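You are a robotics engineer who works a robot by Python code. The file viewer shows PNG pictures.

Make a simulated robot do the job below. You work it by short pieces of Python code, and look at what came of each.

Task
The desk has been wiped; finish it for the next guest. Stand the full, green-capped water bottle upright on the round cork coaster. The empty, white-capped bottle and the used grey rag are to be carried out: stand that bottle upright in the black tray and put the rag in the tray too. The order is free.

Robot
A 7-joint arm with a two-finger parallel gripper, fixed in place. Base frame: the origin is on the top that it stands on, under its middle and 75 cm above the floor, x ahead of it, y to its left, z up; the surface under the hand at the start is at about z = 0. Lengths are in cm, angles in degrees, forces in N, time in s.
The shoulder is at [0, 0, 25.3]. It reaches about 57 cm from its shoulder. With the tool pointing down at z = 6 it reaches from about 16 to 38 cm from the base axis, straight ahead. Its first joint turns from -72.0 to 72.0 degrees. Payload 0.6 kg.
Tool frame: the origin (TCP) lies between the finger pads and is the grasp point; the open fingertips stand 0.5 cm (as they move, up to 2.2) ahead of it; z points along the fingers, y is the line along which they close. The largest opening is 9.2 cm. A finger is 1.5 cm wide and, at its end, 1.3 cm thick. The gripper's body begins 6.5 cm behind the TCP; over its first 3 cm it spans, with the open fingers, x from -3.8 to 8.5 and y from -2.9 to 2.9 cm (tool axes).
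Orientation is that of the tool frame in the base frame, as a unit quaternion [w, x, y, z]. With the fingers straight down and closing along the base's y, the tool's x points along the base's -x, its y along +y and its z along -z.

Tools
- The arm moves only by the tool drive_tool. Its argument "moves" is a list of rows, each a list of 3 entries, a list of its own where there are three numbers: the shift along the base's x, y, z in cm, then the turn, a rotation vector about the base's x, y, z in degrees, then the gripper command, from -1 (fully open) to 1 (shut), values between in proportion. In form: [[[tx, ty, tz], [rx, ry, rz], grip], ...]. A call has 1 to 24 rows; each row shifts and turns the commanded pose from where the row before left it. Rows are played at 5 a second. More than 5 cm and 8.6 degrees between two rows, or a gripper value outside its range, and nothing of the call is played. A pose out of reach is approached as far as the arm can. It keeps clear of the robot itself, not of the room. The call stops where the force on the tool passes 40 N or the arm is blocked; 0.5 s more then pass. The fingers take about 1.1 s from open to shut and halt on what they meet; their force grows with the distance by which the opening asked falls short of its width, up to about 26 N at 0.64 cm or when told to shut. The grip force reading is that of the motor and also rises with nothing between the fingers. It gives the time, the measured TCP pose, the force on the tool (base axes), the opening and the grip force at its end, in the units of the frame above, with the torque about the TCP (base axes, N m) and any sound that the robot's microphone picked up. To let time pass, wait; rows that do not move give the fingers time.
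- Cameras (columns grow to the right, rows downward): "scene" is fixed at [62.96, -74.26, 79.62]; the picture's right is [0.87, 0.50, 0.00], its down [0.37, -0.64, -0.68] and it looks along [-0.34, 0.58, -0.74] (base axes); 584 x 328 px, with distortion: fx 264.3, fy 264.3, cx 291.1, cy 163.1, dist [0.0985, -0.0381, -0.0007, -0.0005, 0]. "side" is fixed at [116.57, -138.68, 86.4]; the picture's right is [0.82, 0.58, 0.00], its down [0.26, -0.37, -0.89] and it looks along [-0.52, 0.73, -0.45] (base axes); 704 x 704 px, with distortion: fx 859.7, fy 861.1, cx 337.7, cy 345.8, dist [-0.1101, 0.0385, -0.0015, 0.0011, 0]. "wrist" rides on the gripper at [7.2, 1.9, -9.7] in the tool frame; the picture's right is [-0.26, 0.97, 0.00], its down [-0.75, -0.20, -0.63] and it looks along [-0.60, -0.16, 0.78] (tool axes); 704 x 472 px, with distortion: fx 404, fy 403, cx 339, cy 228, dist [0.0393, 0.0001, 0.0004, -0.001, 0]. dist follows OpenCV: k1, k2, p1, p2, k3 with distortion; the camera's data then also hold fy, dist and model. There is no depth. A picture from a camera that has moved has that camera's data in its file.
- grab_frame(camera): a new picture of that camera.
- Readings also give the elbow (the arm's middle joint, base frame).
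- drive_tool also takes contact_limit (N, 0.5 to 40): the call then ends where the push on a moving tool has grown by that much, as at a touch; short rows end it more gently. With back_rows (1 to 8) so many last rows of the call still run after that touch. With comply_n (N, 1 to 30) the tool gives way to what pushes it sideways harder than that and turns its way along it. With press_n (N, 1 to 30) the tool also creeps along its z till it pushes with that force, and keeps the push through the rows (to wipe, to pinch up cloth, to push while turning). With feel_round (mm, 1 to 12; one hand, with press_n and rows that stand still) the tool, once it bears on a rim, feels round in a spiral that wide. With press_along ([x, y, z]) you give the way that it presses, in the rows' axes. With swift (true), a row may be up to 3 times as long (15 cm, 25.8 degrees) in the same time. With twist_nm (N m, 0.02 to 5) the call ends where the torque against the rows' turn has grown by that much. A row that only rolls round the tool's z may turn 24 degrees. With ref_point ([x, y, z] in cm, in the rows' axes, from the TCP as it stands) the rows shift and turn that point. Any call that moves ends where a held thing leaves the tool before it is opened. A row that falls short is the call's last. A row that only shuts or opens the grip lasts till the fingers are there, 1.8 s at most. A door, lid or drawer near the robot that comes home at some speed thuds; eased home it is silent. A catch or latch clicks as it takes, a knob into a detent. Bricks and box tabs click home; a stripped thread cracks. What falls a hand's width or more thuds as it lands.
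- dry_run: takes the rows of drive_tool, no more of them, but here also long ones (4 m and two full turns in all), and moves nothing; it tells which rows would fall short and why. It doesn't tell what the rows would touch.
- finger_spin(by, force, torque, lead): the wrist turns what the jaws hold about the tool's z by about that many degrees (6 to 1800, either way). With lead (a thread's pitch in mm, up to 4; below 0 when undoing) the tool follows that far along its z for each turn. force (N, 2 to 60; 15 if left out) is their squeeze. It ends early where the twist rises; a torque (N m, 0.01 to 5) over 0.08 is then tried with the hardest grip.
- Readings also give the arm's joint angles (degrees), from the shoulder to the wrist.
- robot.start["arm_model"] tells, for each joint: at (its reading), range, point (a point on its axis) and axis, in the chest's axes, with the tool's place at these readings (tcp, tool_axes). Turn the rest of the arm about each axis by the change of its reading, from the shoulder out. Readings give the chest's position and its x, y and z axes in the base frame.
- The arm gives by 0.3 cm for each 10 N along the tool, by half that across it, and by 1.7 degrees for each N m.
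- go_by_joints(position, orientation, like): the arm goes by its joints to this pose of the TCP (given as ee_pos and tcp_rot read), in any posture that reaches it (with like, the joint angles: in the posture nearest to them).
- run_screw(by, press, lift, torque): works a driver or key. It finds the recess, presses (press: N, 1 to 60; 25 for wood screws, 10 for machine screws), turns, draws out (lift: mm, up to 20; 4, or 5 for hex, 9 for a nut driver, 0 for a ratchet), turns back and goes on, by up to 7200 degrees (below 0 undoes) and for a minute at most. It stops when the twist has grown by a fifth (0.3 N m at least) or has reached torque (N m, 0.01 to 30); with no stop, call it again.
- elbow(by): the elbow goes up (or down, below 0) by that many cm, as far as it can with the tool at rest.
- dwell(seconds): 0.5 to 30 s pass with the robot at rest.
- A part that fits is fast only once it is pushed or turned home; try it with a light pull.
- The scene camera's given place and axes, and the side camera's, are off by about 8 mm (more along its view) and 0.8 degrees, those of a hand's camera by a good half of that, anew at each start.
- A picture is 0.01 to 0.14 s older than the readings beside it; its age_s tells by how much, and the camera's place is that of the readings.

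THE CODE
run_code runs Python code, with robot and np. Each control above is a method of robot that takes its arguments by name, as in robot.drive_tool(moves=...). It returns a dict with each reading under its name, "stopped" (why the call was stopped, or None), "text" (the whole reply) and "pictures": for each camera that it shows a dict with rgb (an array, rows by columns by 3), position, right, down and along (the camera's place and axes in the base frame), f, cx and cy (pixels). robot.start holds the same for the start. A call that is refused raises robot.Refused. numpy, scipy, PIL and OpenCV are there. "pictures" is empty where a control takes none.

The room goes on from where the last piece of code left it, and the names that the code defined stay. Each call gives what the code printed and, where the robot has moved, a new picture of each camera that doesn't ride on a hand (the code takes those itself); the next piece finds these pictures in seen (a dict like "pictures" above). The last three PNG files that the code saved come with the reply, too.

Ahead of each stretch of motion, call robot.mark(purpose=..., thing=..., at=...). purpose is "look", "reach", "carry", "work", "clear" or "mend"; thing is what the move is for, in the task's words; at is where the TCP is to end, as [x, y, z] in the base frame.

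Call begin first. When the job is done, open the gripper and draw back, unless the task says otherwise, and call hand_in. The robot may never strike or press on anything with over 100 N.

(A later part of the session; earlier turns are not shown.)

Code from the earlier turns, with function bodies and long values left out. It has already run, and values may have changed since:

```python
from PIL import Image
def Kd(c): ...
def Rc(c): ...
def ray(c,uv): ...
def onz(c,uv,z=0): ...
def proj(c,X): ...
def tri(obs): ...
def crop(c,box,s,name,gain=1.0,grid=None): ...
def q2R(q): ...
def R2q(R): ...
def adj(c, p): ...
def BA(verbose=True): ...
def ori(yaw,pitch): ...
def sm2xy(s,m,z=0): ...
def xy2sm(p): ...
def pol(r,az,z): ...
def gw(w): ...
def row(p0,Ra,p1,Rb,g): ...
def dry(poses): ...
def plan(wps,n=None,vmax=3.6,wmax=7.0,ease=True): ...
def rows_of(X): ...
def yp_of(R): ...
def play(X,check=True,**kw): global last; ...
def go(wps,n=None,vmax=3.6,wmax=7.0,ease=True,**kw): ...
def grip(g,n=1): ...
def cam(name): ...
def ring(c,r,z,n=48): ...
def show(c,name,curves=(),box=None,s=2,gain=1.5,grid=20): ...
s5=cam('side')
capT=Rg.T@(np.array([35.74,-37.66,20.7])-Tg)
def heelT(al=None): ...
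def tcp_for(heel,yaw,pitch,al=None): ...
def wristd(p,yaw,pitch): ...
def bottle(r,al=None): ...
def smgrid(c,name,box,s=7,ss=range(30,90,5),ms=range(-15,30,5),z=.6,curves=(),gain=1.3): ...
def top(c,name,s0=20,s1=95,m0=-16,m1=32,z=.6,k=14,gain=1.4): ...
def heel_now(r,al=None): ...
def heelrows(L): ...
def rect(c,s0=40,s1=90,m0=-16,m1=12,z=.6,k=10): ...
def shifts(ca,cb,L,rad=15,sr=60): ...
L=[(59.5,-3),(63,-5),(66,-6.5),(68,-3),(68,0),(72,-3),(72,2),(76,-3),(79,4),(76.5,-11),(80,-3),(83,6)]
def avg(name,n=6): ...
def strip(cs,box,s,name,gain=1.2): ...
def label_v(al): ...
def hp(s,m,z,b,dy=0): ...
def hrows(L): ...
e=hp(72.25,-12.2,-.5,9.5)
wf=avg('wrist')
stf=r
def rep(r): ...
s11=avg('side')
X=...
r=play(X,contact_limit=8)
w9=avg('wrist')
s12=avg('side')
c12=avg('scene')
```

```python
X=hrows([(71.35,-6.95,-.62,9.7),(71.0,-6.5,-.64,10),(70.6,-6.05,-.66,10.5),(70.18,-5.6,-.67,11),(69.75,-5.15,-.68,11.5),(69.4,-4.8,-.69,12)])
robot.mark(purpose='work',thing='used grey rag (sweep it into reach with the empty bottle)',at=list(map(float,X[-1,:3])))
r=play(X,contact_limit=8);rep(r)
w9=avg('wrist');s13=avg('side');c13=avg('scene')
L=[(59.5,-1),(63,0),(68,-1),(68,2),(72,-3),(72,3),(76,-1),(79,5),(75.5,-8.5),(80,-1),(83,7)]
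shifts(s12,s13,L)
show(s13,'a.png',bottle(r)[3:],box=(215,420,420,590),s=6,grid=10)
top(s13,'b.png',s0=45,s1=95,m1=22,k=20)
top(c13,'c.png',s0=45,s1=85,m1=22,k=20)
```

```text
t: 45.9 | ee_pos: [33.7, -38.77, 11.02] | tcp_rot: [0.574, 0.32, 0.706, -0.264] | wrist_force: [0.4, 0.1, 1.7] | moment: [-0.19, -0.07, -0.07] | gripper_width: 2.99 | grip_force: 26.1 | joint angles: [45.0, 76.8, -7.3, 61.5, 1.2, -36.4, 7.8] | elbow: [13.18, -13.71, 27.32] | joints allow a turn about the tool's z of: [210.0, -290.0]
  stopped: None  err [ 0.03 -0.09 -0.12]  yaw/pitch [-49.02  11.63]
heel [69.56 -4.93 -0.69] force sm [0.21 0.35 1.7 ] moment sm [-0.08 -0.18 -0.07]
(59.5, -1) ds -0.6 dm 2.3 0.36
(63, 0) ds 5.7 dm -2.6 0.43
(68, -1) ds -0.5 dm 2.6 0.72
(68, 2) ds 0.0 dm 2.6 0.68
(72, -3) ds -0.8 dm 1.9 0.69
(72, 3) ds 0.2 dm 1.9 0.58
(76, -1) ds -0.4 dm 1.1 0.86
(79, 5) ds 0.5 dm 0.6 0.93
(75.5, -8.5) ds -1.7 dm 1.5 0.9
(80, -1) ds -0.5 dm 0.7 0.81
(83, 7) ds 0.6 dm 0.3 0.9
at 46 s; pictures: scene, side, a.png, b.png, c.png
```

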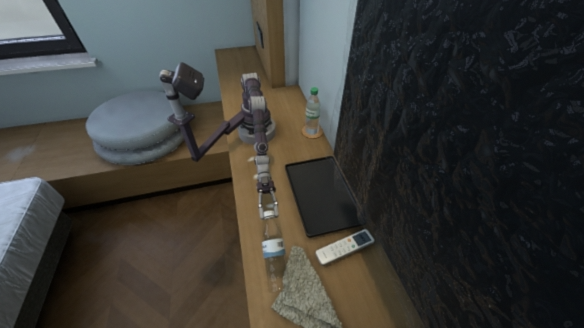

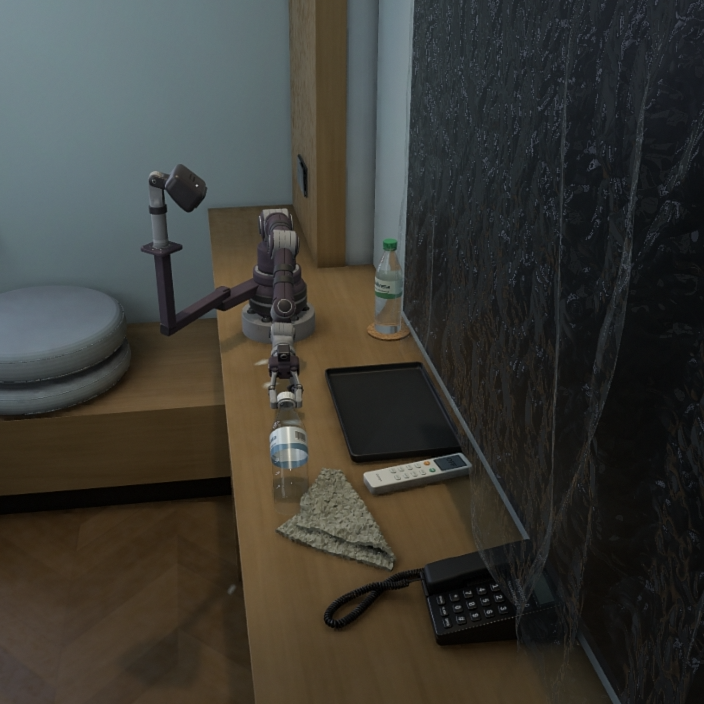

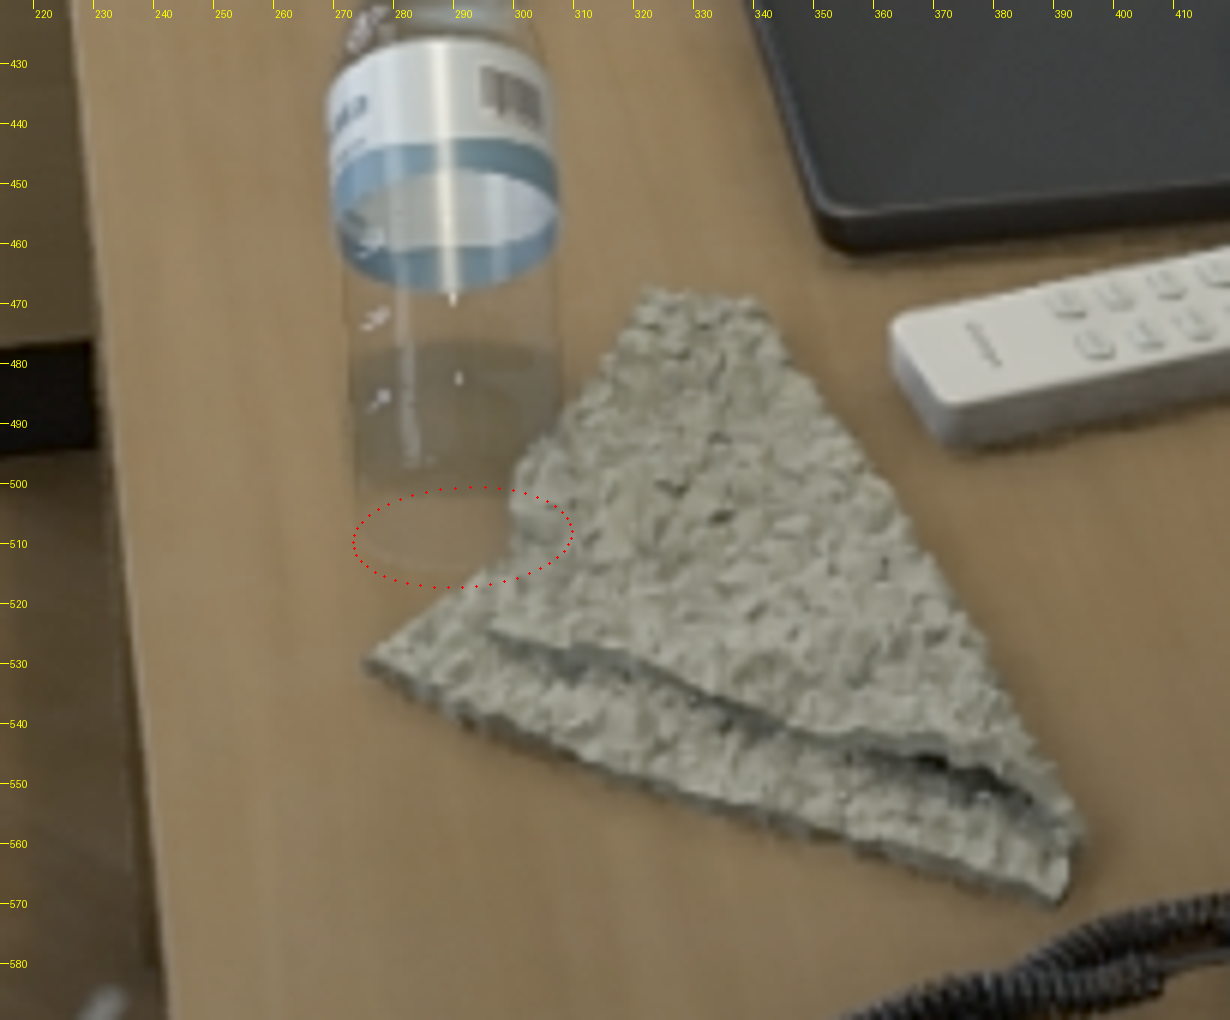

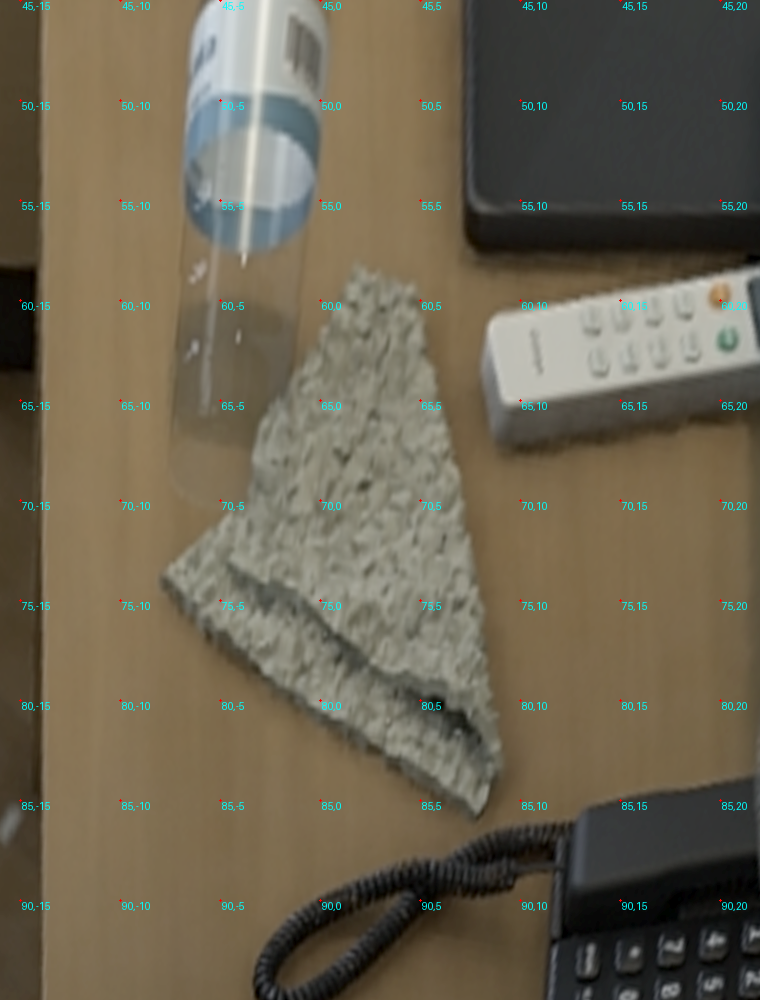

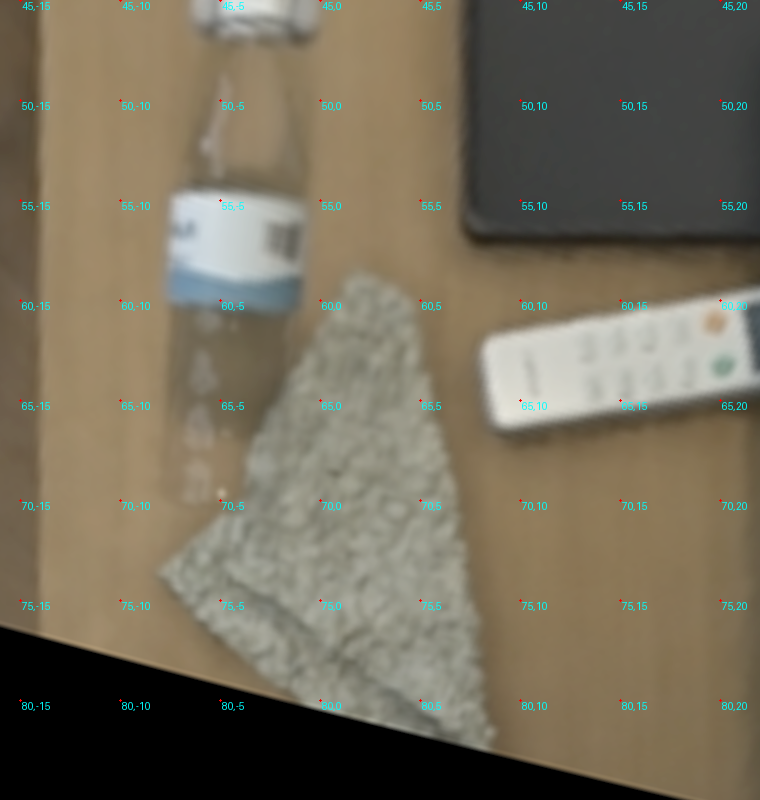

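```python
def hline(a,b,step=.55):
    a,b=np.array(a,float),np.array(b,float);n=int(np.ceil(np.linalg.norm((b-a)[:3])/step))
    return [tuple(a+(b-a)*(i+1)/n) for i in range(n)]
def look(r,s0=45,s1=95):
    global wN,sN,cN
    wN=avg('wrist',3);sN=avg('side');cN=avg('scene')
    top(sN,'t1.png',s0=s0,s1=s1,m1=22,k=20);top(cN,'t2.png',s0=s0,s1=s1,m1=22,k=20)
    a,b=Image.open('t1.png'),Image.open('t2.png');o=Image.new('RGB',(a.width*2,a.height));o.paste(a,(0,0));o.paste(b,(a.width,0))
    show(sN,'a.png',bottle(r)[3:],box=(215,380,440,590),s=5,grid=10)
    o.save('b.png')
    show(wN,'c.png',bottle(r),box=(200,0,480,280),s=2,grid=10)
X=hrows(hline((69.4,-4.8,-.69,12),(65.5,-2.9,-.75,17)))
robot.mark(purpose='work',thing='used grey rag (sweep it into reach with the empty bottle)',at=list(map(float,X[-1,:3])))
r=play(X,contact_limit=8);rep(r)
look(r)
```

```text
t: 48.1 | ee_pos: [32.71, -35.83, 12.72] | tcp_rot: [0.547, 0.323, 0.733, -0.243] | wrist_force: [1.1, -0.6, 0.6] | moment: [-0.25, -0.21, -0.06] | gripper_width: 2.99 | grip_force: 26.1 | joint angles: [42.2, 63.2, -7.9, 81.5, -0.3, -38.0, 6.9] | elbow: [13.19, -12.16, 31.83] | joints allow a turn about the tool's z of: [200.0, -280.0]
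  stopped: None  err [ 0.05 -0.14  0.1 ]  yaw/pitch [-47.68  16.46]
heel [65.76 -3.06 -0.49] force sm [1.2  0.35 0.6 ] moment sm [-0.03 -0.33 -0.06]
at 48 s; pictures: scene, side, a.png, b.png, c.png
```

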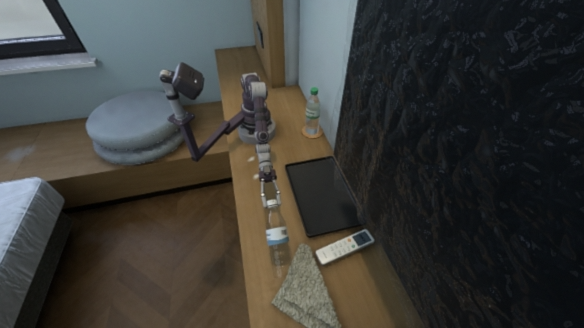

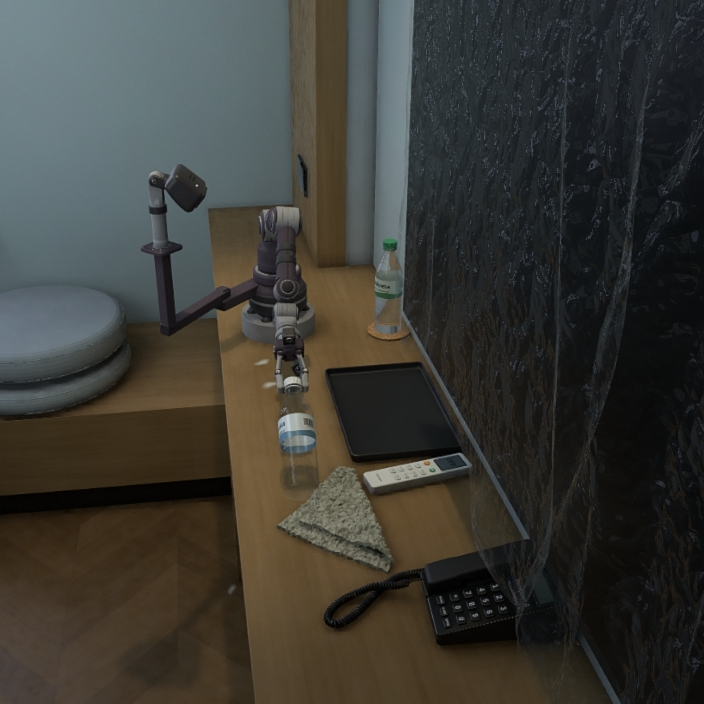

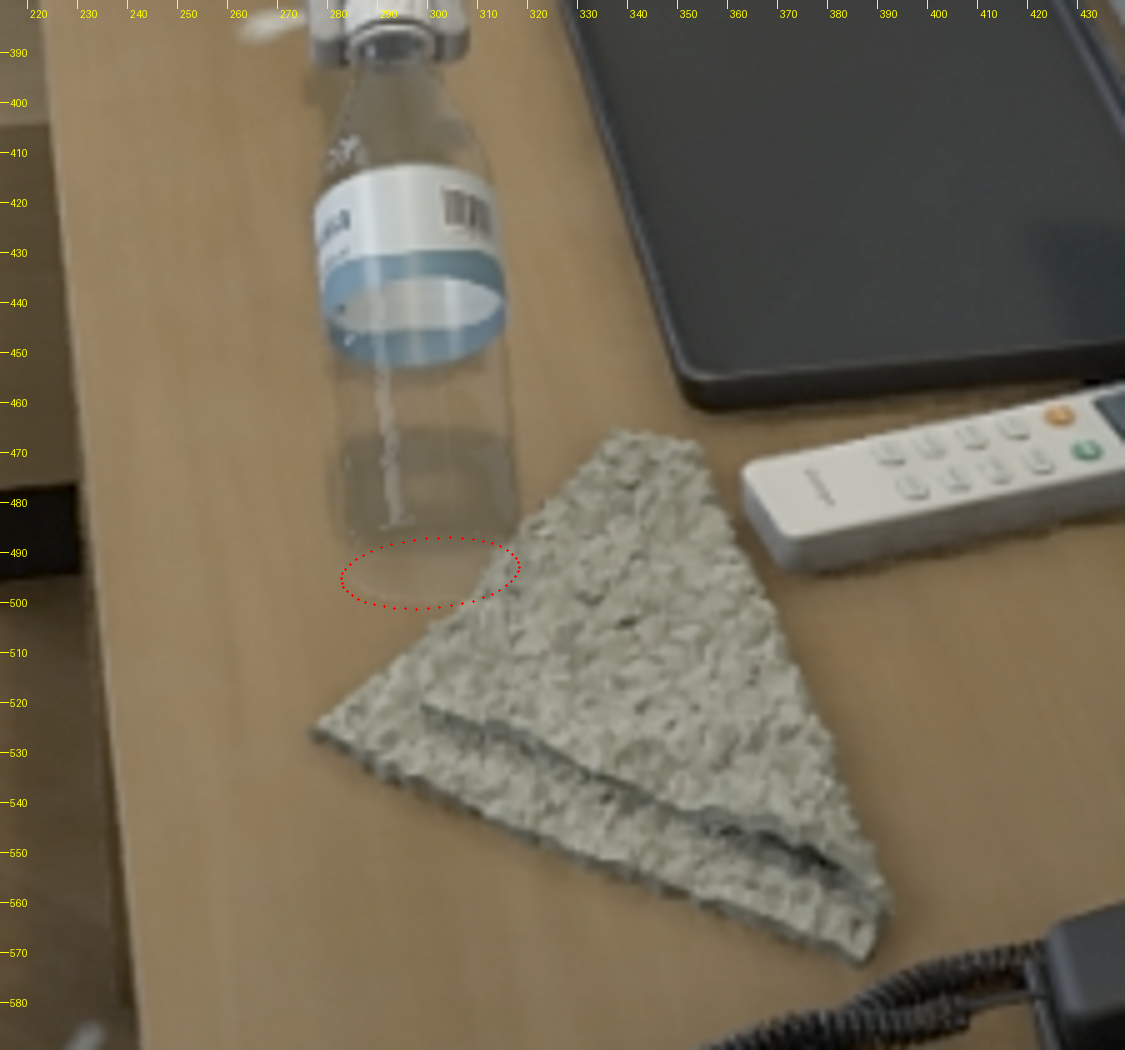

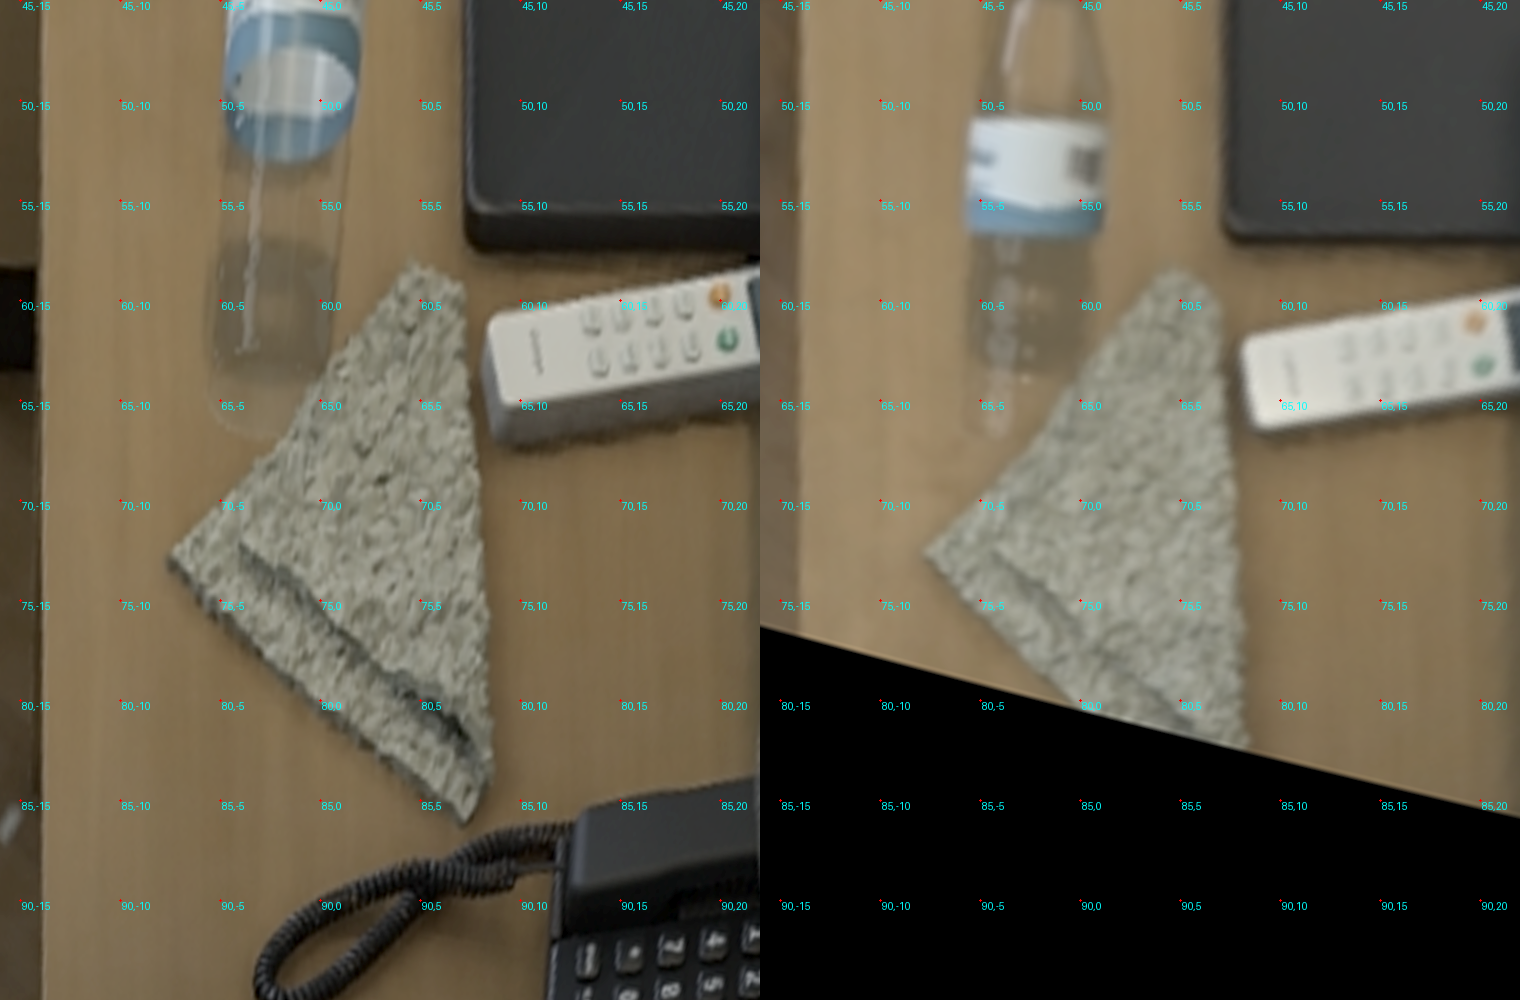

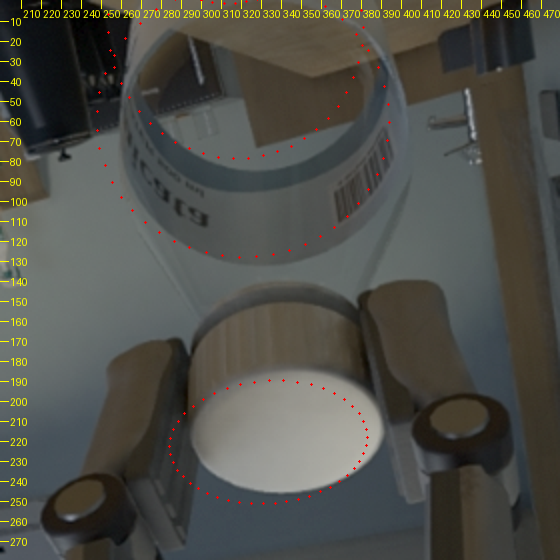

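```python
from scipy.ndimage import gaussian_filter1d
def lab(c,lo=60,hi=110):
    a=c['rgb'][:,316:330,0].astype(float).mean(1); g=gaussian_filter1d(a,1.0,order=1)
    # edge from the dark blue band to the pale label
    i=lo+np.argmax(g[lo:hi]); return i+.5*(g[i-1]-g[i+1])/(g[i-1]-2*g[i]+g[i+1])
print(lab(wf),lab(w9),lab(wN))
def band_v(al):
    a=np.radians(al);R=q2R(last['tcp_rot']);T=np.array(last['ee_pos'])
    d=np.array([np.cos(a),0,np.sin(a)]);e=np.array([np.sin(a),0,-np.cos(a)]);t=np.linspace(0,2*np.pi,200)
    return proj(wN,T+(capT+d*(20.7-9.9)+3.1*(np.outer(np.cos(t),e)+np.outer(np.sin(t),[0,1,0])))@R.T)[:,1].max()
k=(band_v(80)-band_v(76))/4;print(k)
def al_of(c): return 76+(lab(c)-lab(wf))/k
print(al_of(wN),heel_now(last,al_of(wN)))
s14,c14=sN,cN
crop(s14,(270,500,340,555),16,'a.png',1.2,5);crop(c14,(266,285,311,325),22,'b.png',1.2,5)
```

```text
88.18507793921812 94.40979027286222 95.69479893911902
3.4924098164797392
78.1502977584316 [66.23 -3.08  0.13]
at 48 s; pictures: a.png, b.png
```

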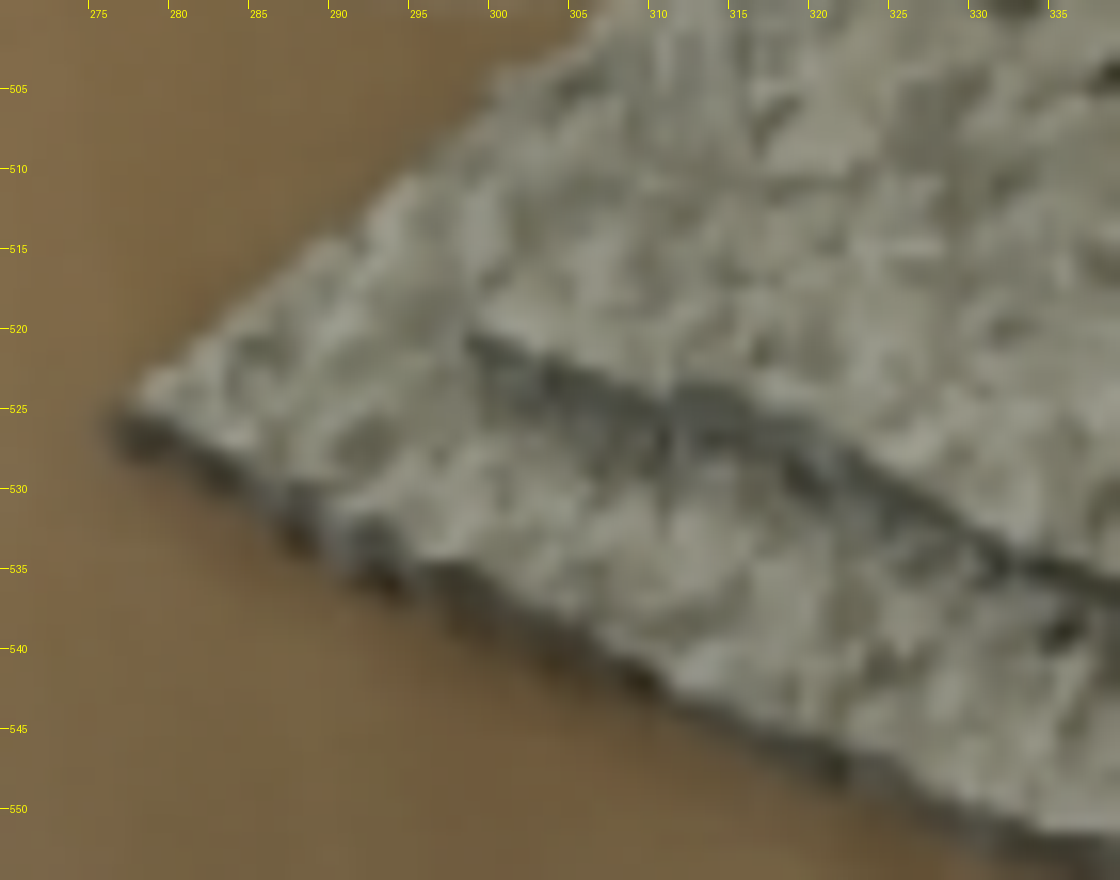

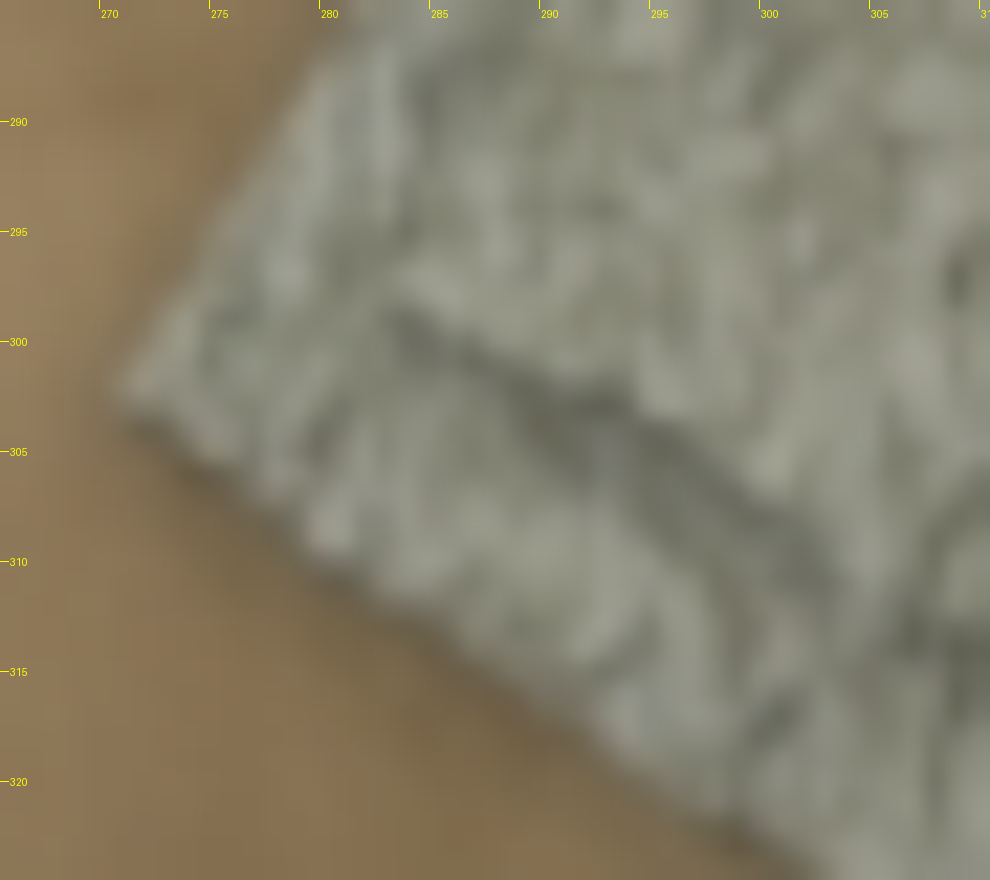

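```python
alpha=77.8
e=hp(73.35,-5.1,.47,8.5)
print(wristd(*e[:3]))
robot.mark(purpose='reach',thing='used grey rag (its far edge, with the base of the empty bottle)',at=list(map(float,e[0])))
r=go([hp(66.3,-3.6,1.9,16),hp(70,-4.6,2.6,12),hp(73.3,-5.1,1.3,8.5)],n=8)
assert not r['stopped']
alpha=al_of(avg('wrist',3));print(alpha);rep(r)
r=play(hrows([(73.35,-5.1,z,8.5) for z in (.9,.62,.47)]),contact_limit=4);rep(r)
look(r);print(al_of(wN))
```

```text
37.990003242999464
t: 50.2 | ee_pos: [35.56, -40.95, 11.55] | tcp_rot: [0.592, 0.314, 0.691, -0.269] | wrist_force: [0.4, -0.7, -0.6] | moment: [0.02, 0.01, 0.0] | gripper_width: 2.99 | grip_force: 25.9 | joint angles: [46.8, 91.0, -7.3, 32.3, 1.2, -24.3, 8.1] | elbow: [12.8, -14.15, 22.85] | joints allow a turn about the tool's z of: [310.0, -310.0]
  stopped: None  err [ 0.   -0.07  0.13]  yaw/pitch [-48.87   8.83]
77.8159593747871
heel [73.3  -5.11  1.33] force sm [ 0.78 -0.21 -0.6 ] moment sm [0.01 0.02 0.  ]
t: 51.4 | ee_pos: [35.6, -40.95, 10.63] | tcp_rot: [0.593, 0.314, 0.691, -0.269] | wrist_force: [-0.2, -0.4, -0.3] | moment: [0.02, 0.02, 0.0] | gripper_width: 2.99 | grip_force: 25.7 | joint angles: [47.2, 95.5, -7.3, 25.5, 1.3, -22.1, 8.0] | elbow: [12.29, -13.9, 21.52] | joints allow a turn about the tool's z of: [310.0, -310.0]
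  stopped: None  err [ 0.01 -0.04  0.05]  yaw/pitch [-48.84   8.75]
heel [73.34 -5.07  0.44] force sm [ 0.14 -0.42 -0.3 ] moment sm [0.   0.03 0.  ]
77.88716267652784
at 51 s; pictures: scene, side, a.png, b.png, c.png
```

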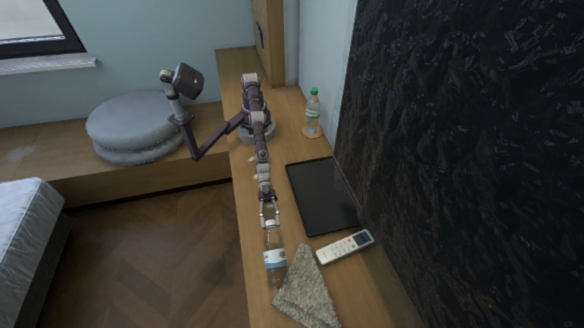

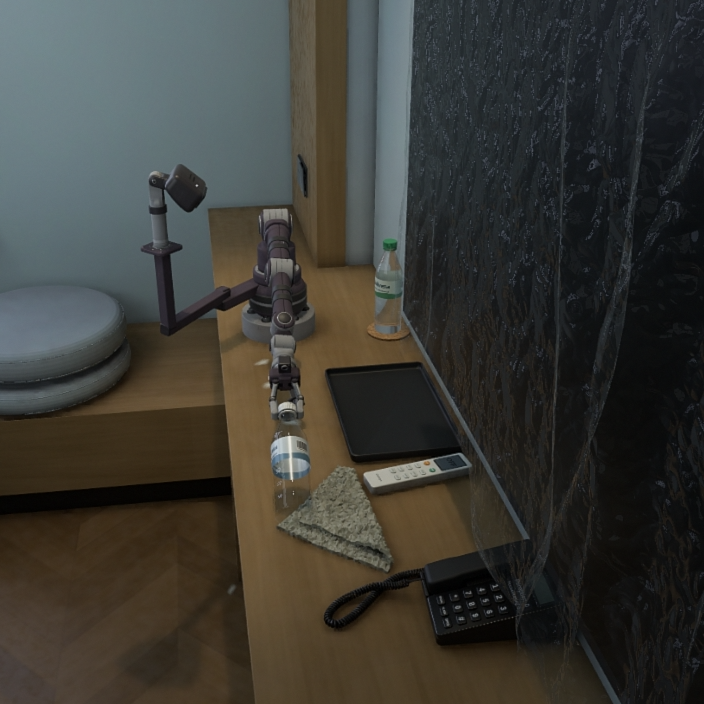

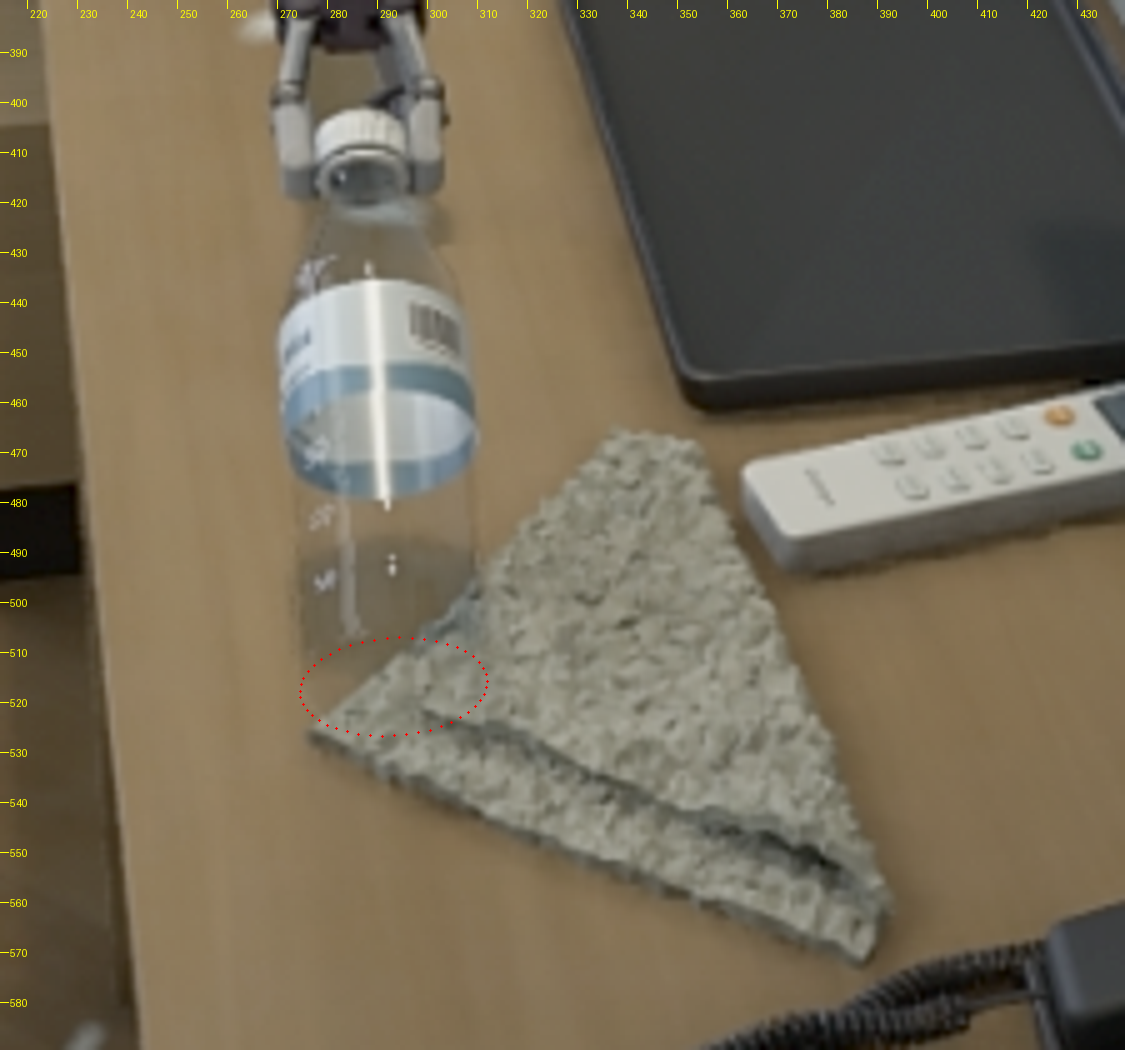

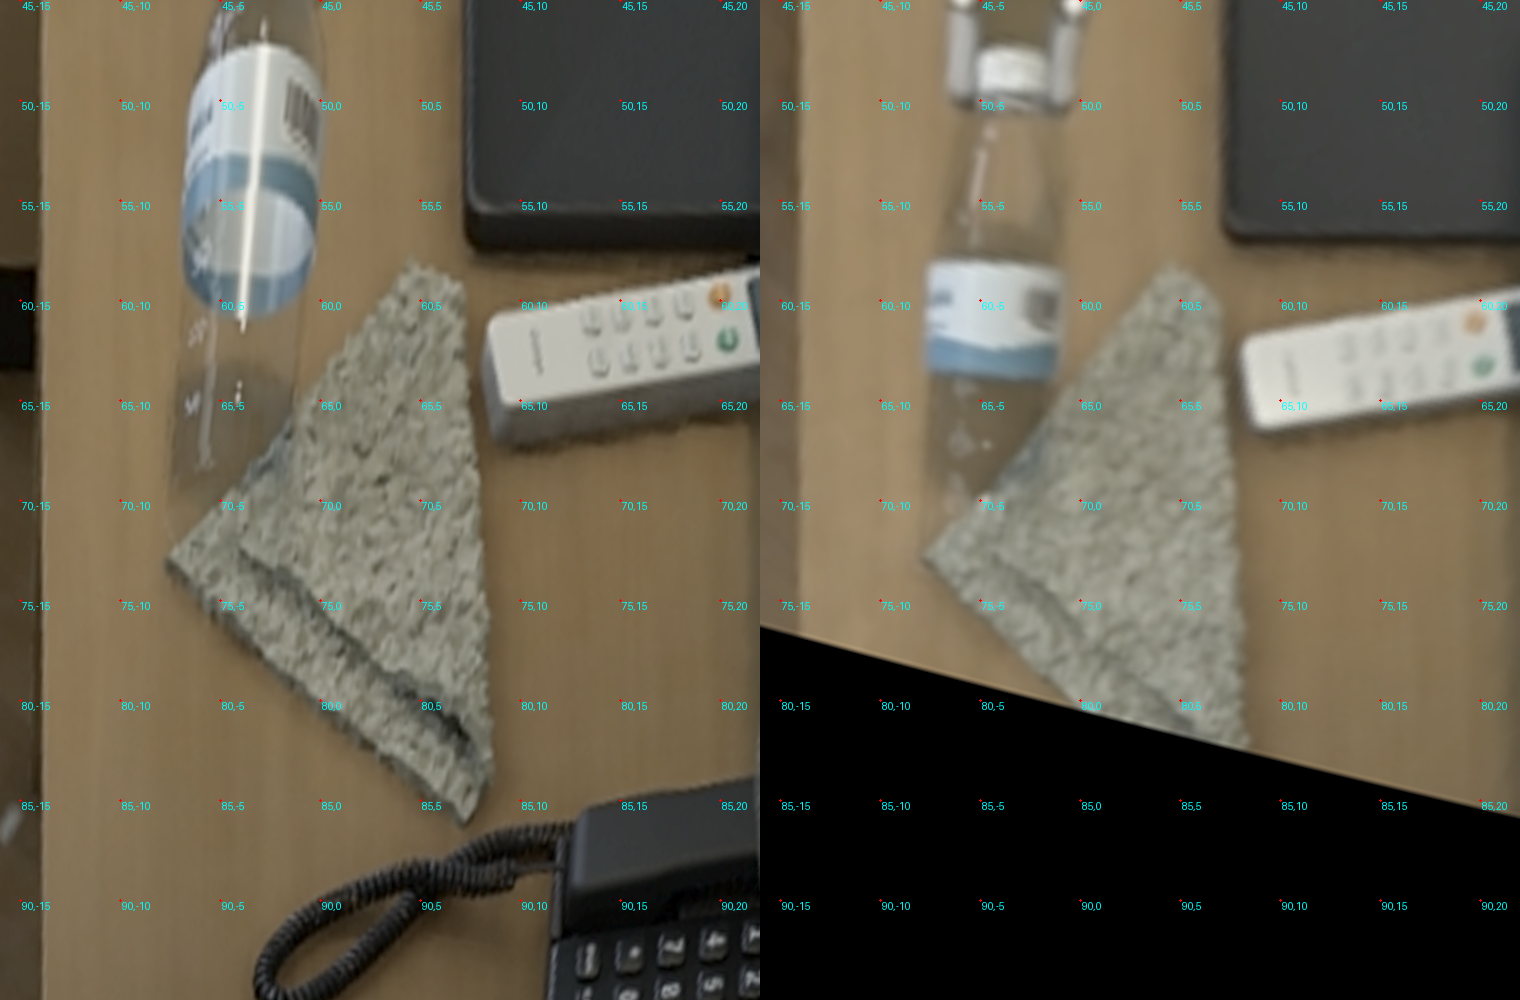

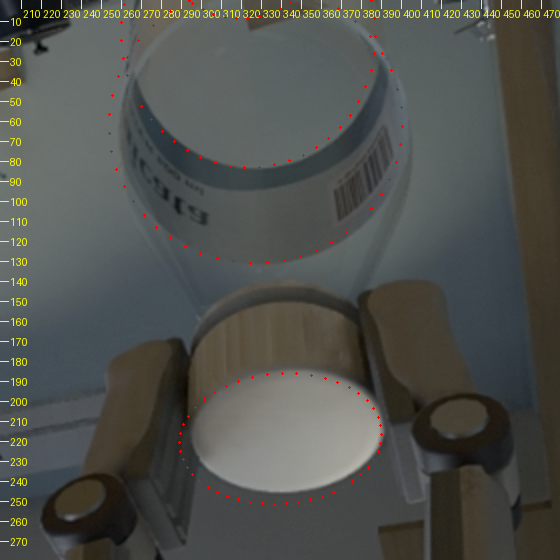

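```python
X=hrows([(73.5,-4.8,.44,8.5),(73.58,-4.4,.43,8.5),(73.5,-4.0,.43,8.5),(73.2,-3.65,.43,9),(72.8,-3.35,.43,10),(72.3,-3.1,.43,11.5),(71.75,-2.9,.43,13),(71.2,-2.75,.43,14.5),(70.65,-2.65,.43,16)])
robot.mark(purpose='work',thing='used grey rag (sweep it into reach with the empty bottle)',at=list(map(float,X[-1,:3])))
r=play(X,contact_limit=8);rep(r)
look(r);print(al_of(wN))
```

```text
t: 54.0 | ee_pos: [36.09, -38.81, 12.98] | tcp_rot: [0.551, 0.318, 0.733, -0.241] | wrist_force: [0.5, 0.6, 0.2] | moment: [-0.04, -0.04, -0.02] | gripper_width: 2.99 | grip_force: 25.6 | joint angles: [43.4, 75.3, -7.9, 53.0, -0.3, -22.2, 7.6] | elbow: [13.38, -13.05, 27.83] | joints allow a turn about the tool's z of: [230.0, -300.0]
  stopped: None  err [ 0.12 -0.04  0.01]  yaw/pitch [-47.03  16.06]
heel [70.75 -2.59  0.42] force sm [-0.07  0.78  0.2 ] moment sm [ 0.   -0.06 -0.02]
77.94379913723571
at 54 s; pictures: scene, side, a.png, b.png, c.png
```

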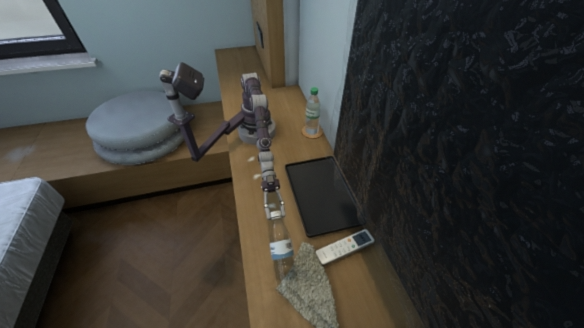

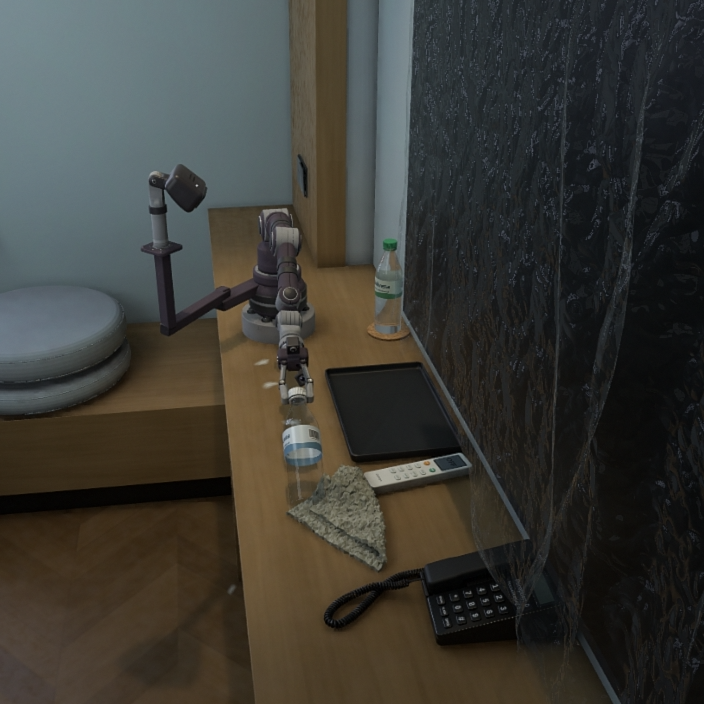

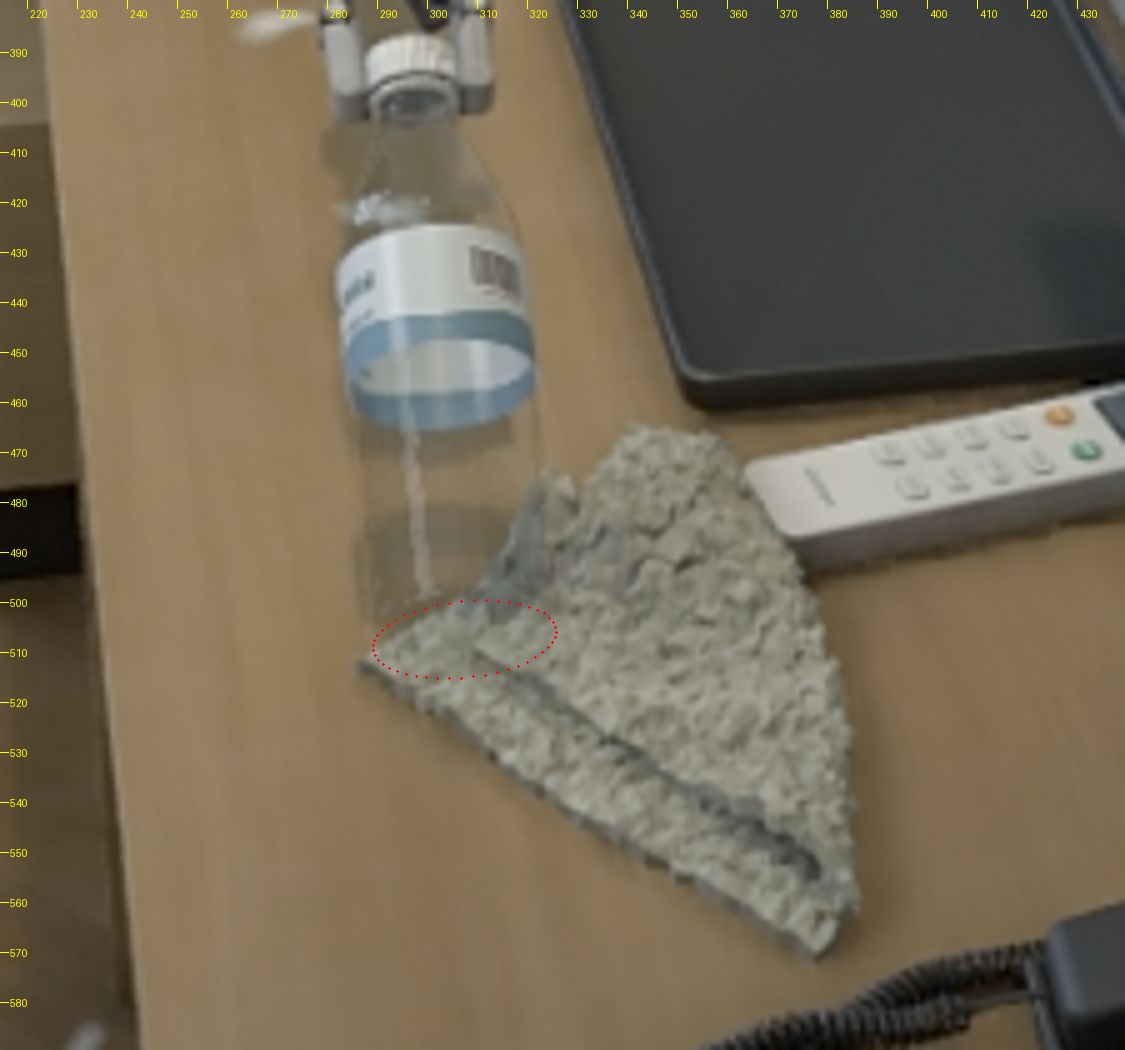

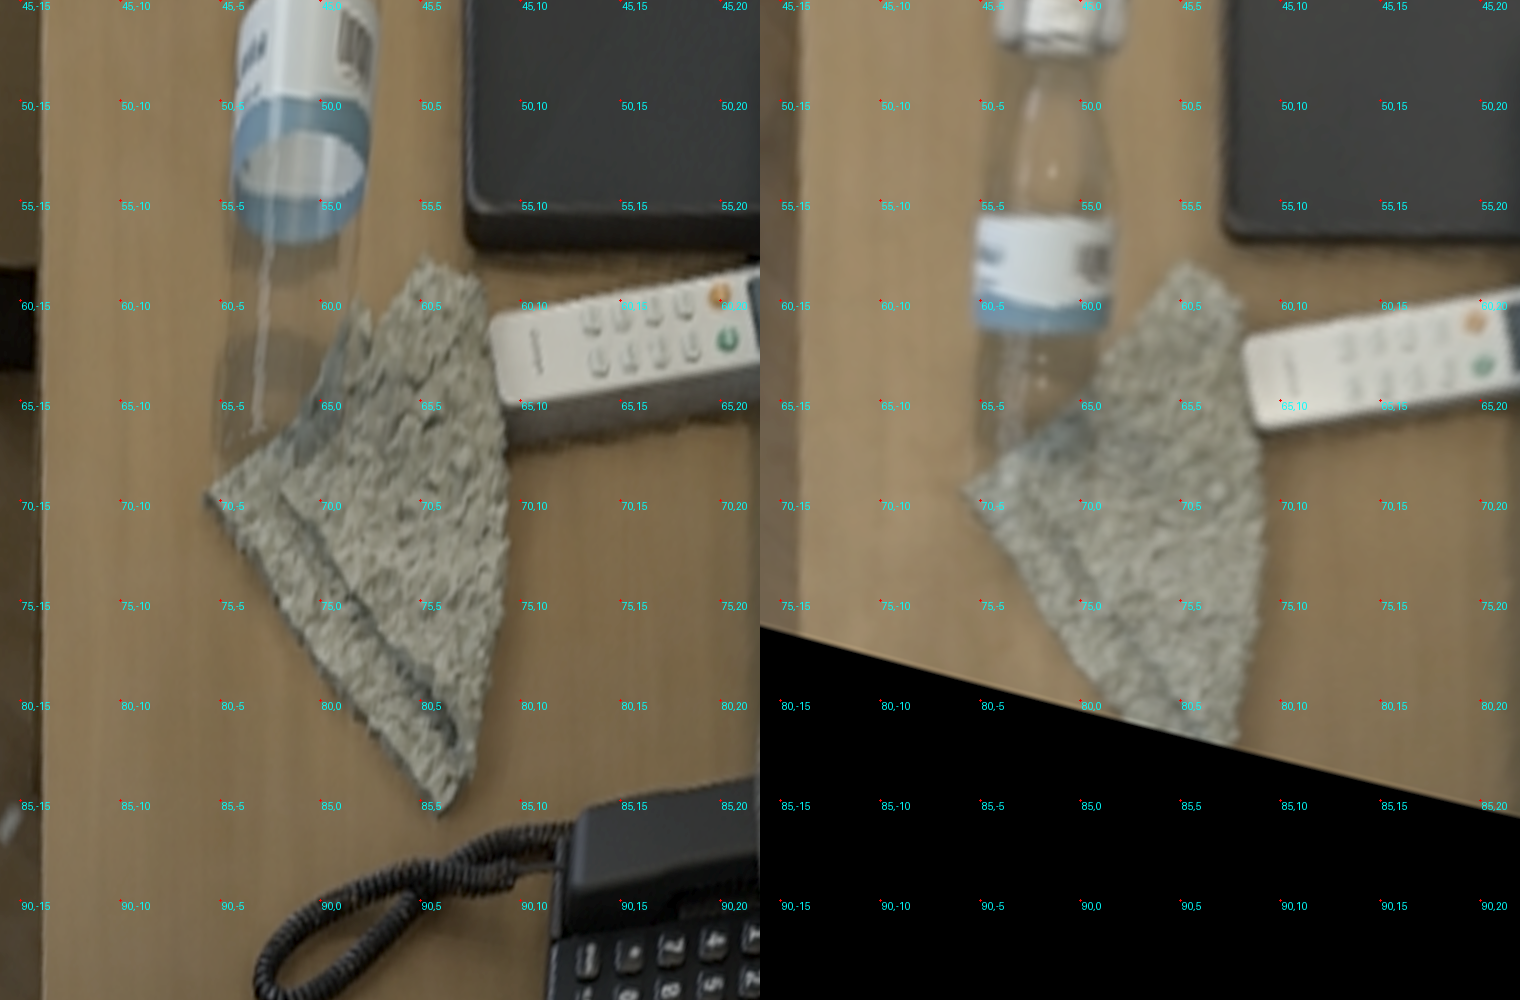

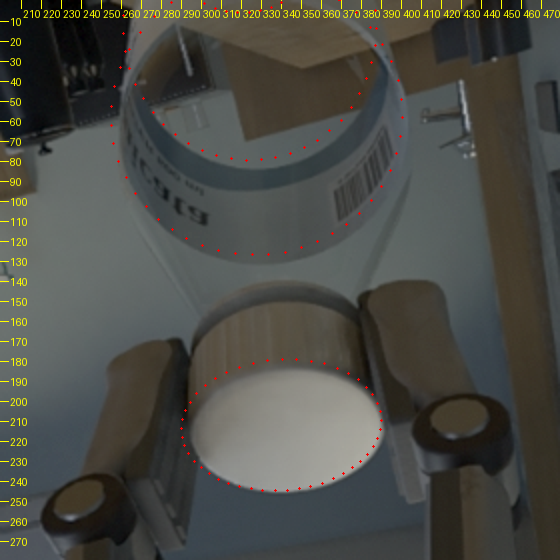

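```python
s15,c15=sN,cN
X=hrows(hline((70.65,-2.65,.43,16),(66.0,-2.8,.43,24)))
robot.mark(purpose='work',thing='used grey rag (sweep it into reach with the empty bottle)',at=list(map(float,X[-1,:3])))
r=play(X,contact_limit=8);rep(r)
look(r);print(al_of(wN));shifts(s5,sN,[(63,12)])
```

```text
t: 56.4 | ee_pos: [34.11, -37.04, 15.17] | tcp_rot: [0.498, 0.336, 0.769, -0.218] | wrist_force: [-0.1, -0.1, 0.1] | moment: [0.0, 0.02, 0.04] | gripper_width: 2.99 | grip_force: 25.6 | joint angles: [42.6, 58.9, -9.2, 71.3, -3.6, -16.0, 6.2] | elbow: [12.64, -12.15, 32.99] | joints allow a turn about the tool's z of: [200.0, -290.0]
  stopped: None  err [ 0.18 -0.1  -0.16]  yaw/pitch [-47.23  24.13]
heel [66.16 -2.7   0.23] force sm [ 0.   -0.14  0.1 ] moment sm [-0.01  0.01  0.04]
77.81405405487949
(63, 12) ds 0.0 dm 0.0 0.98
at 56 s; pictures: scene, side, a.png, b.png, c.png
```

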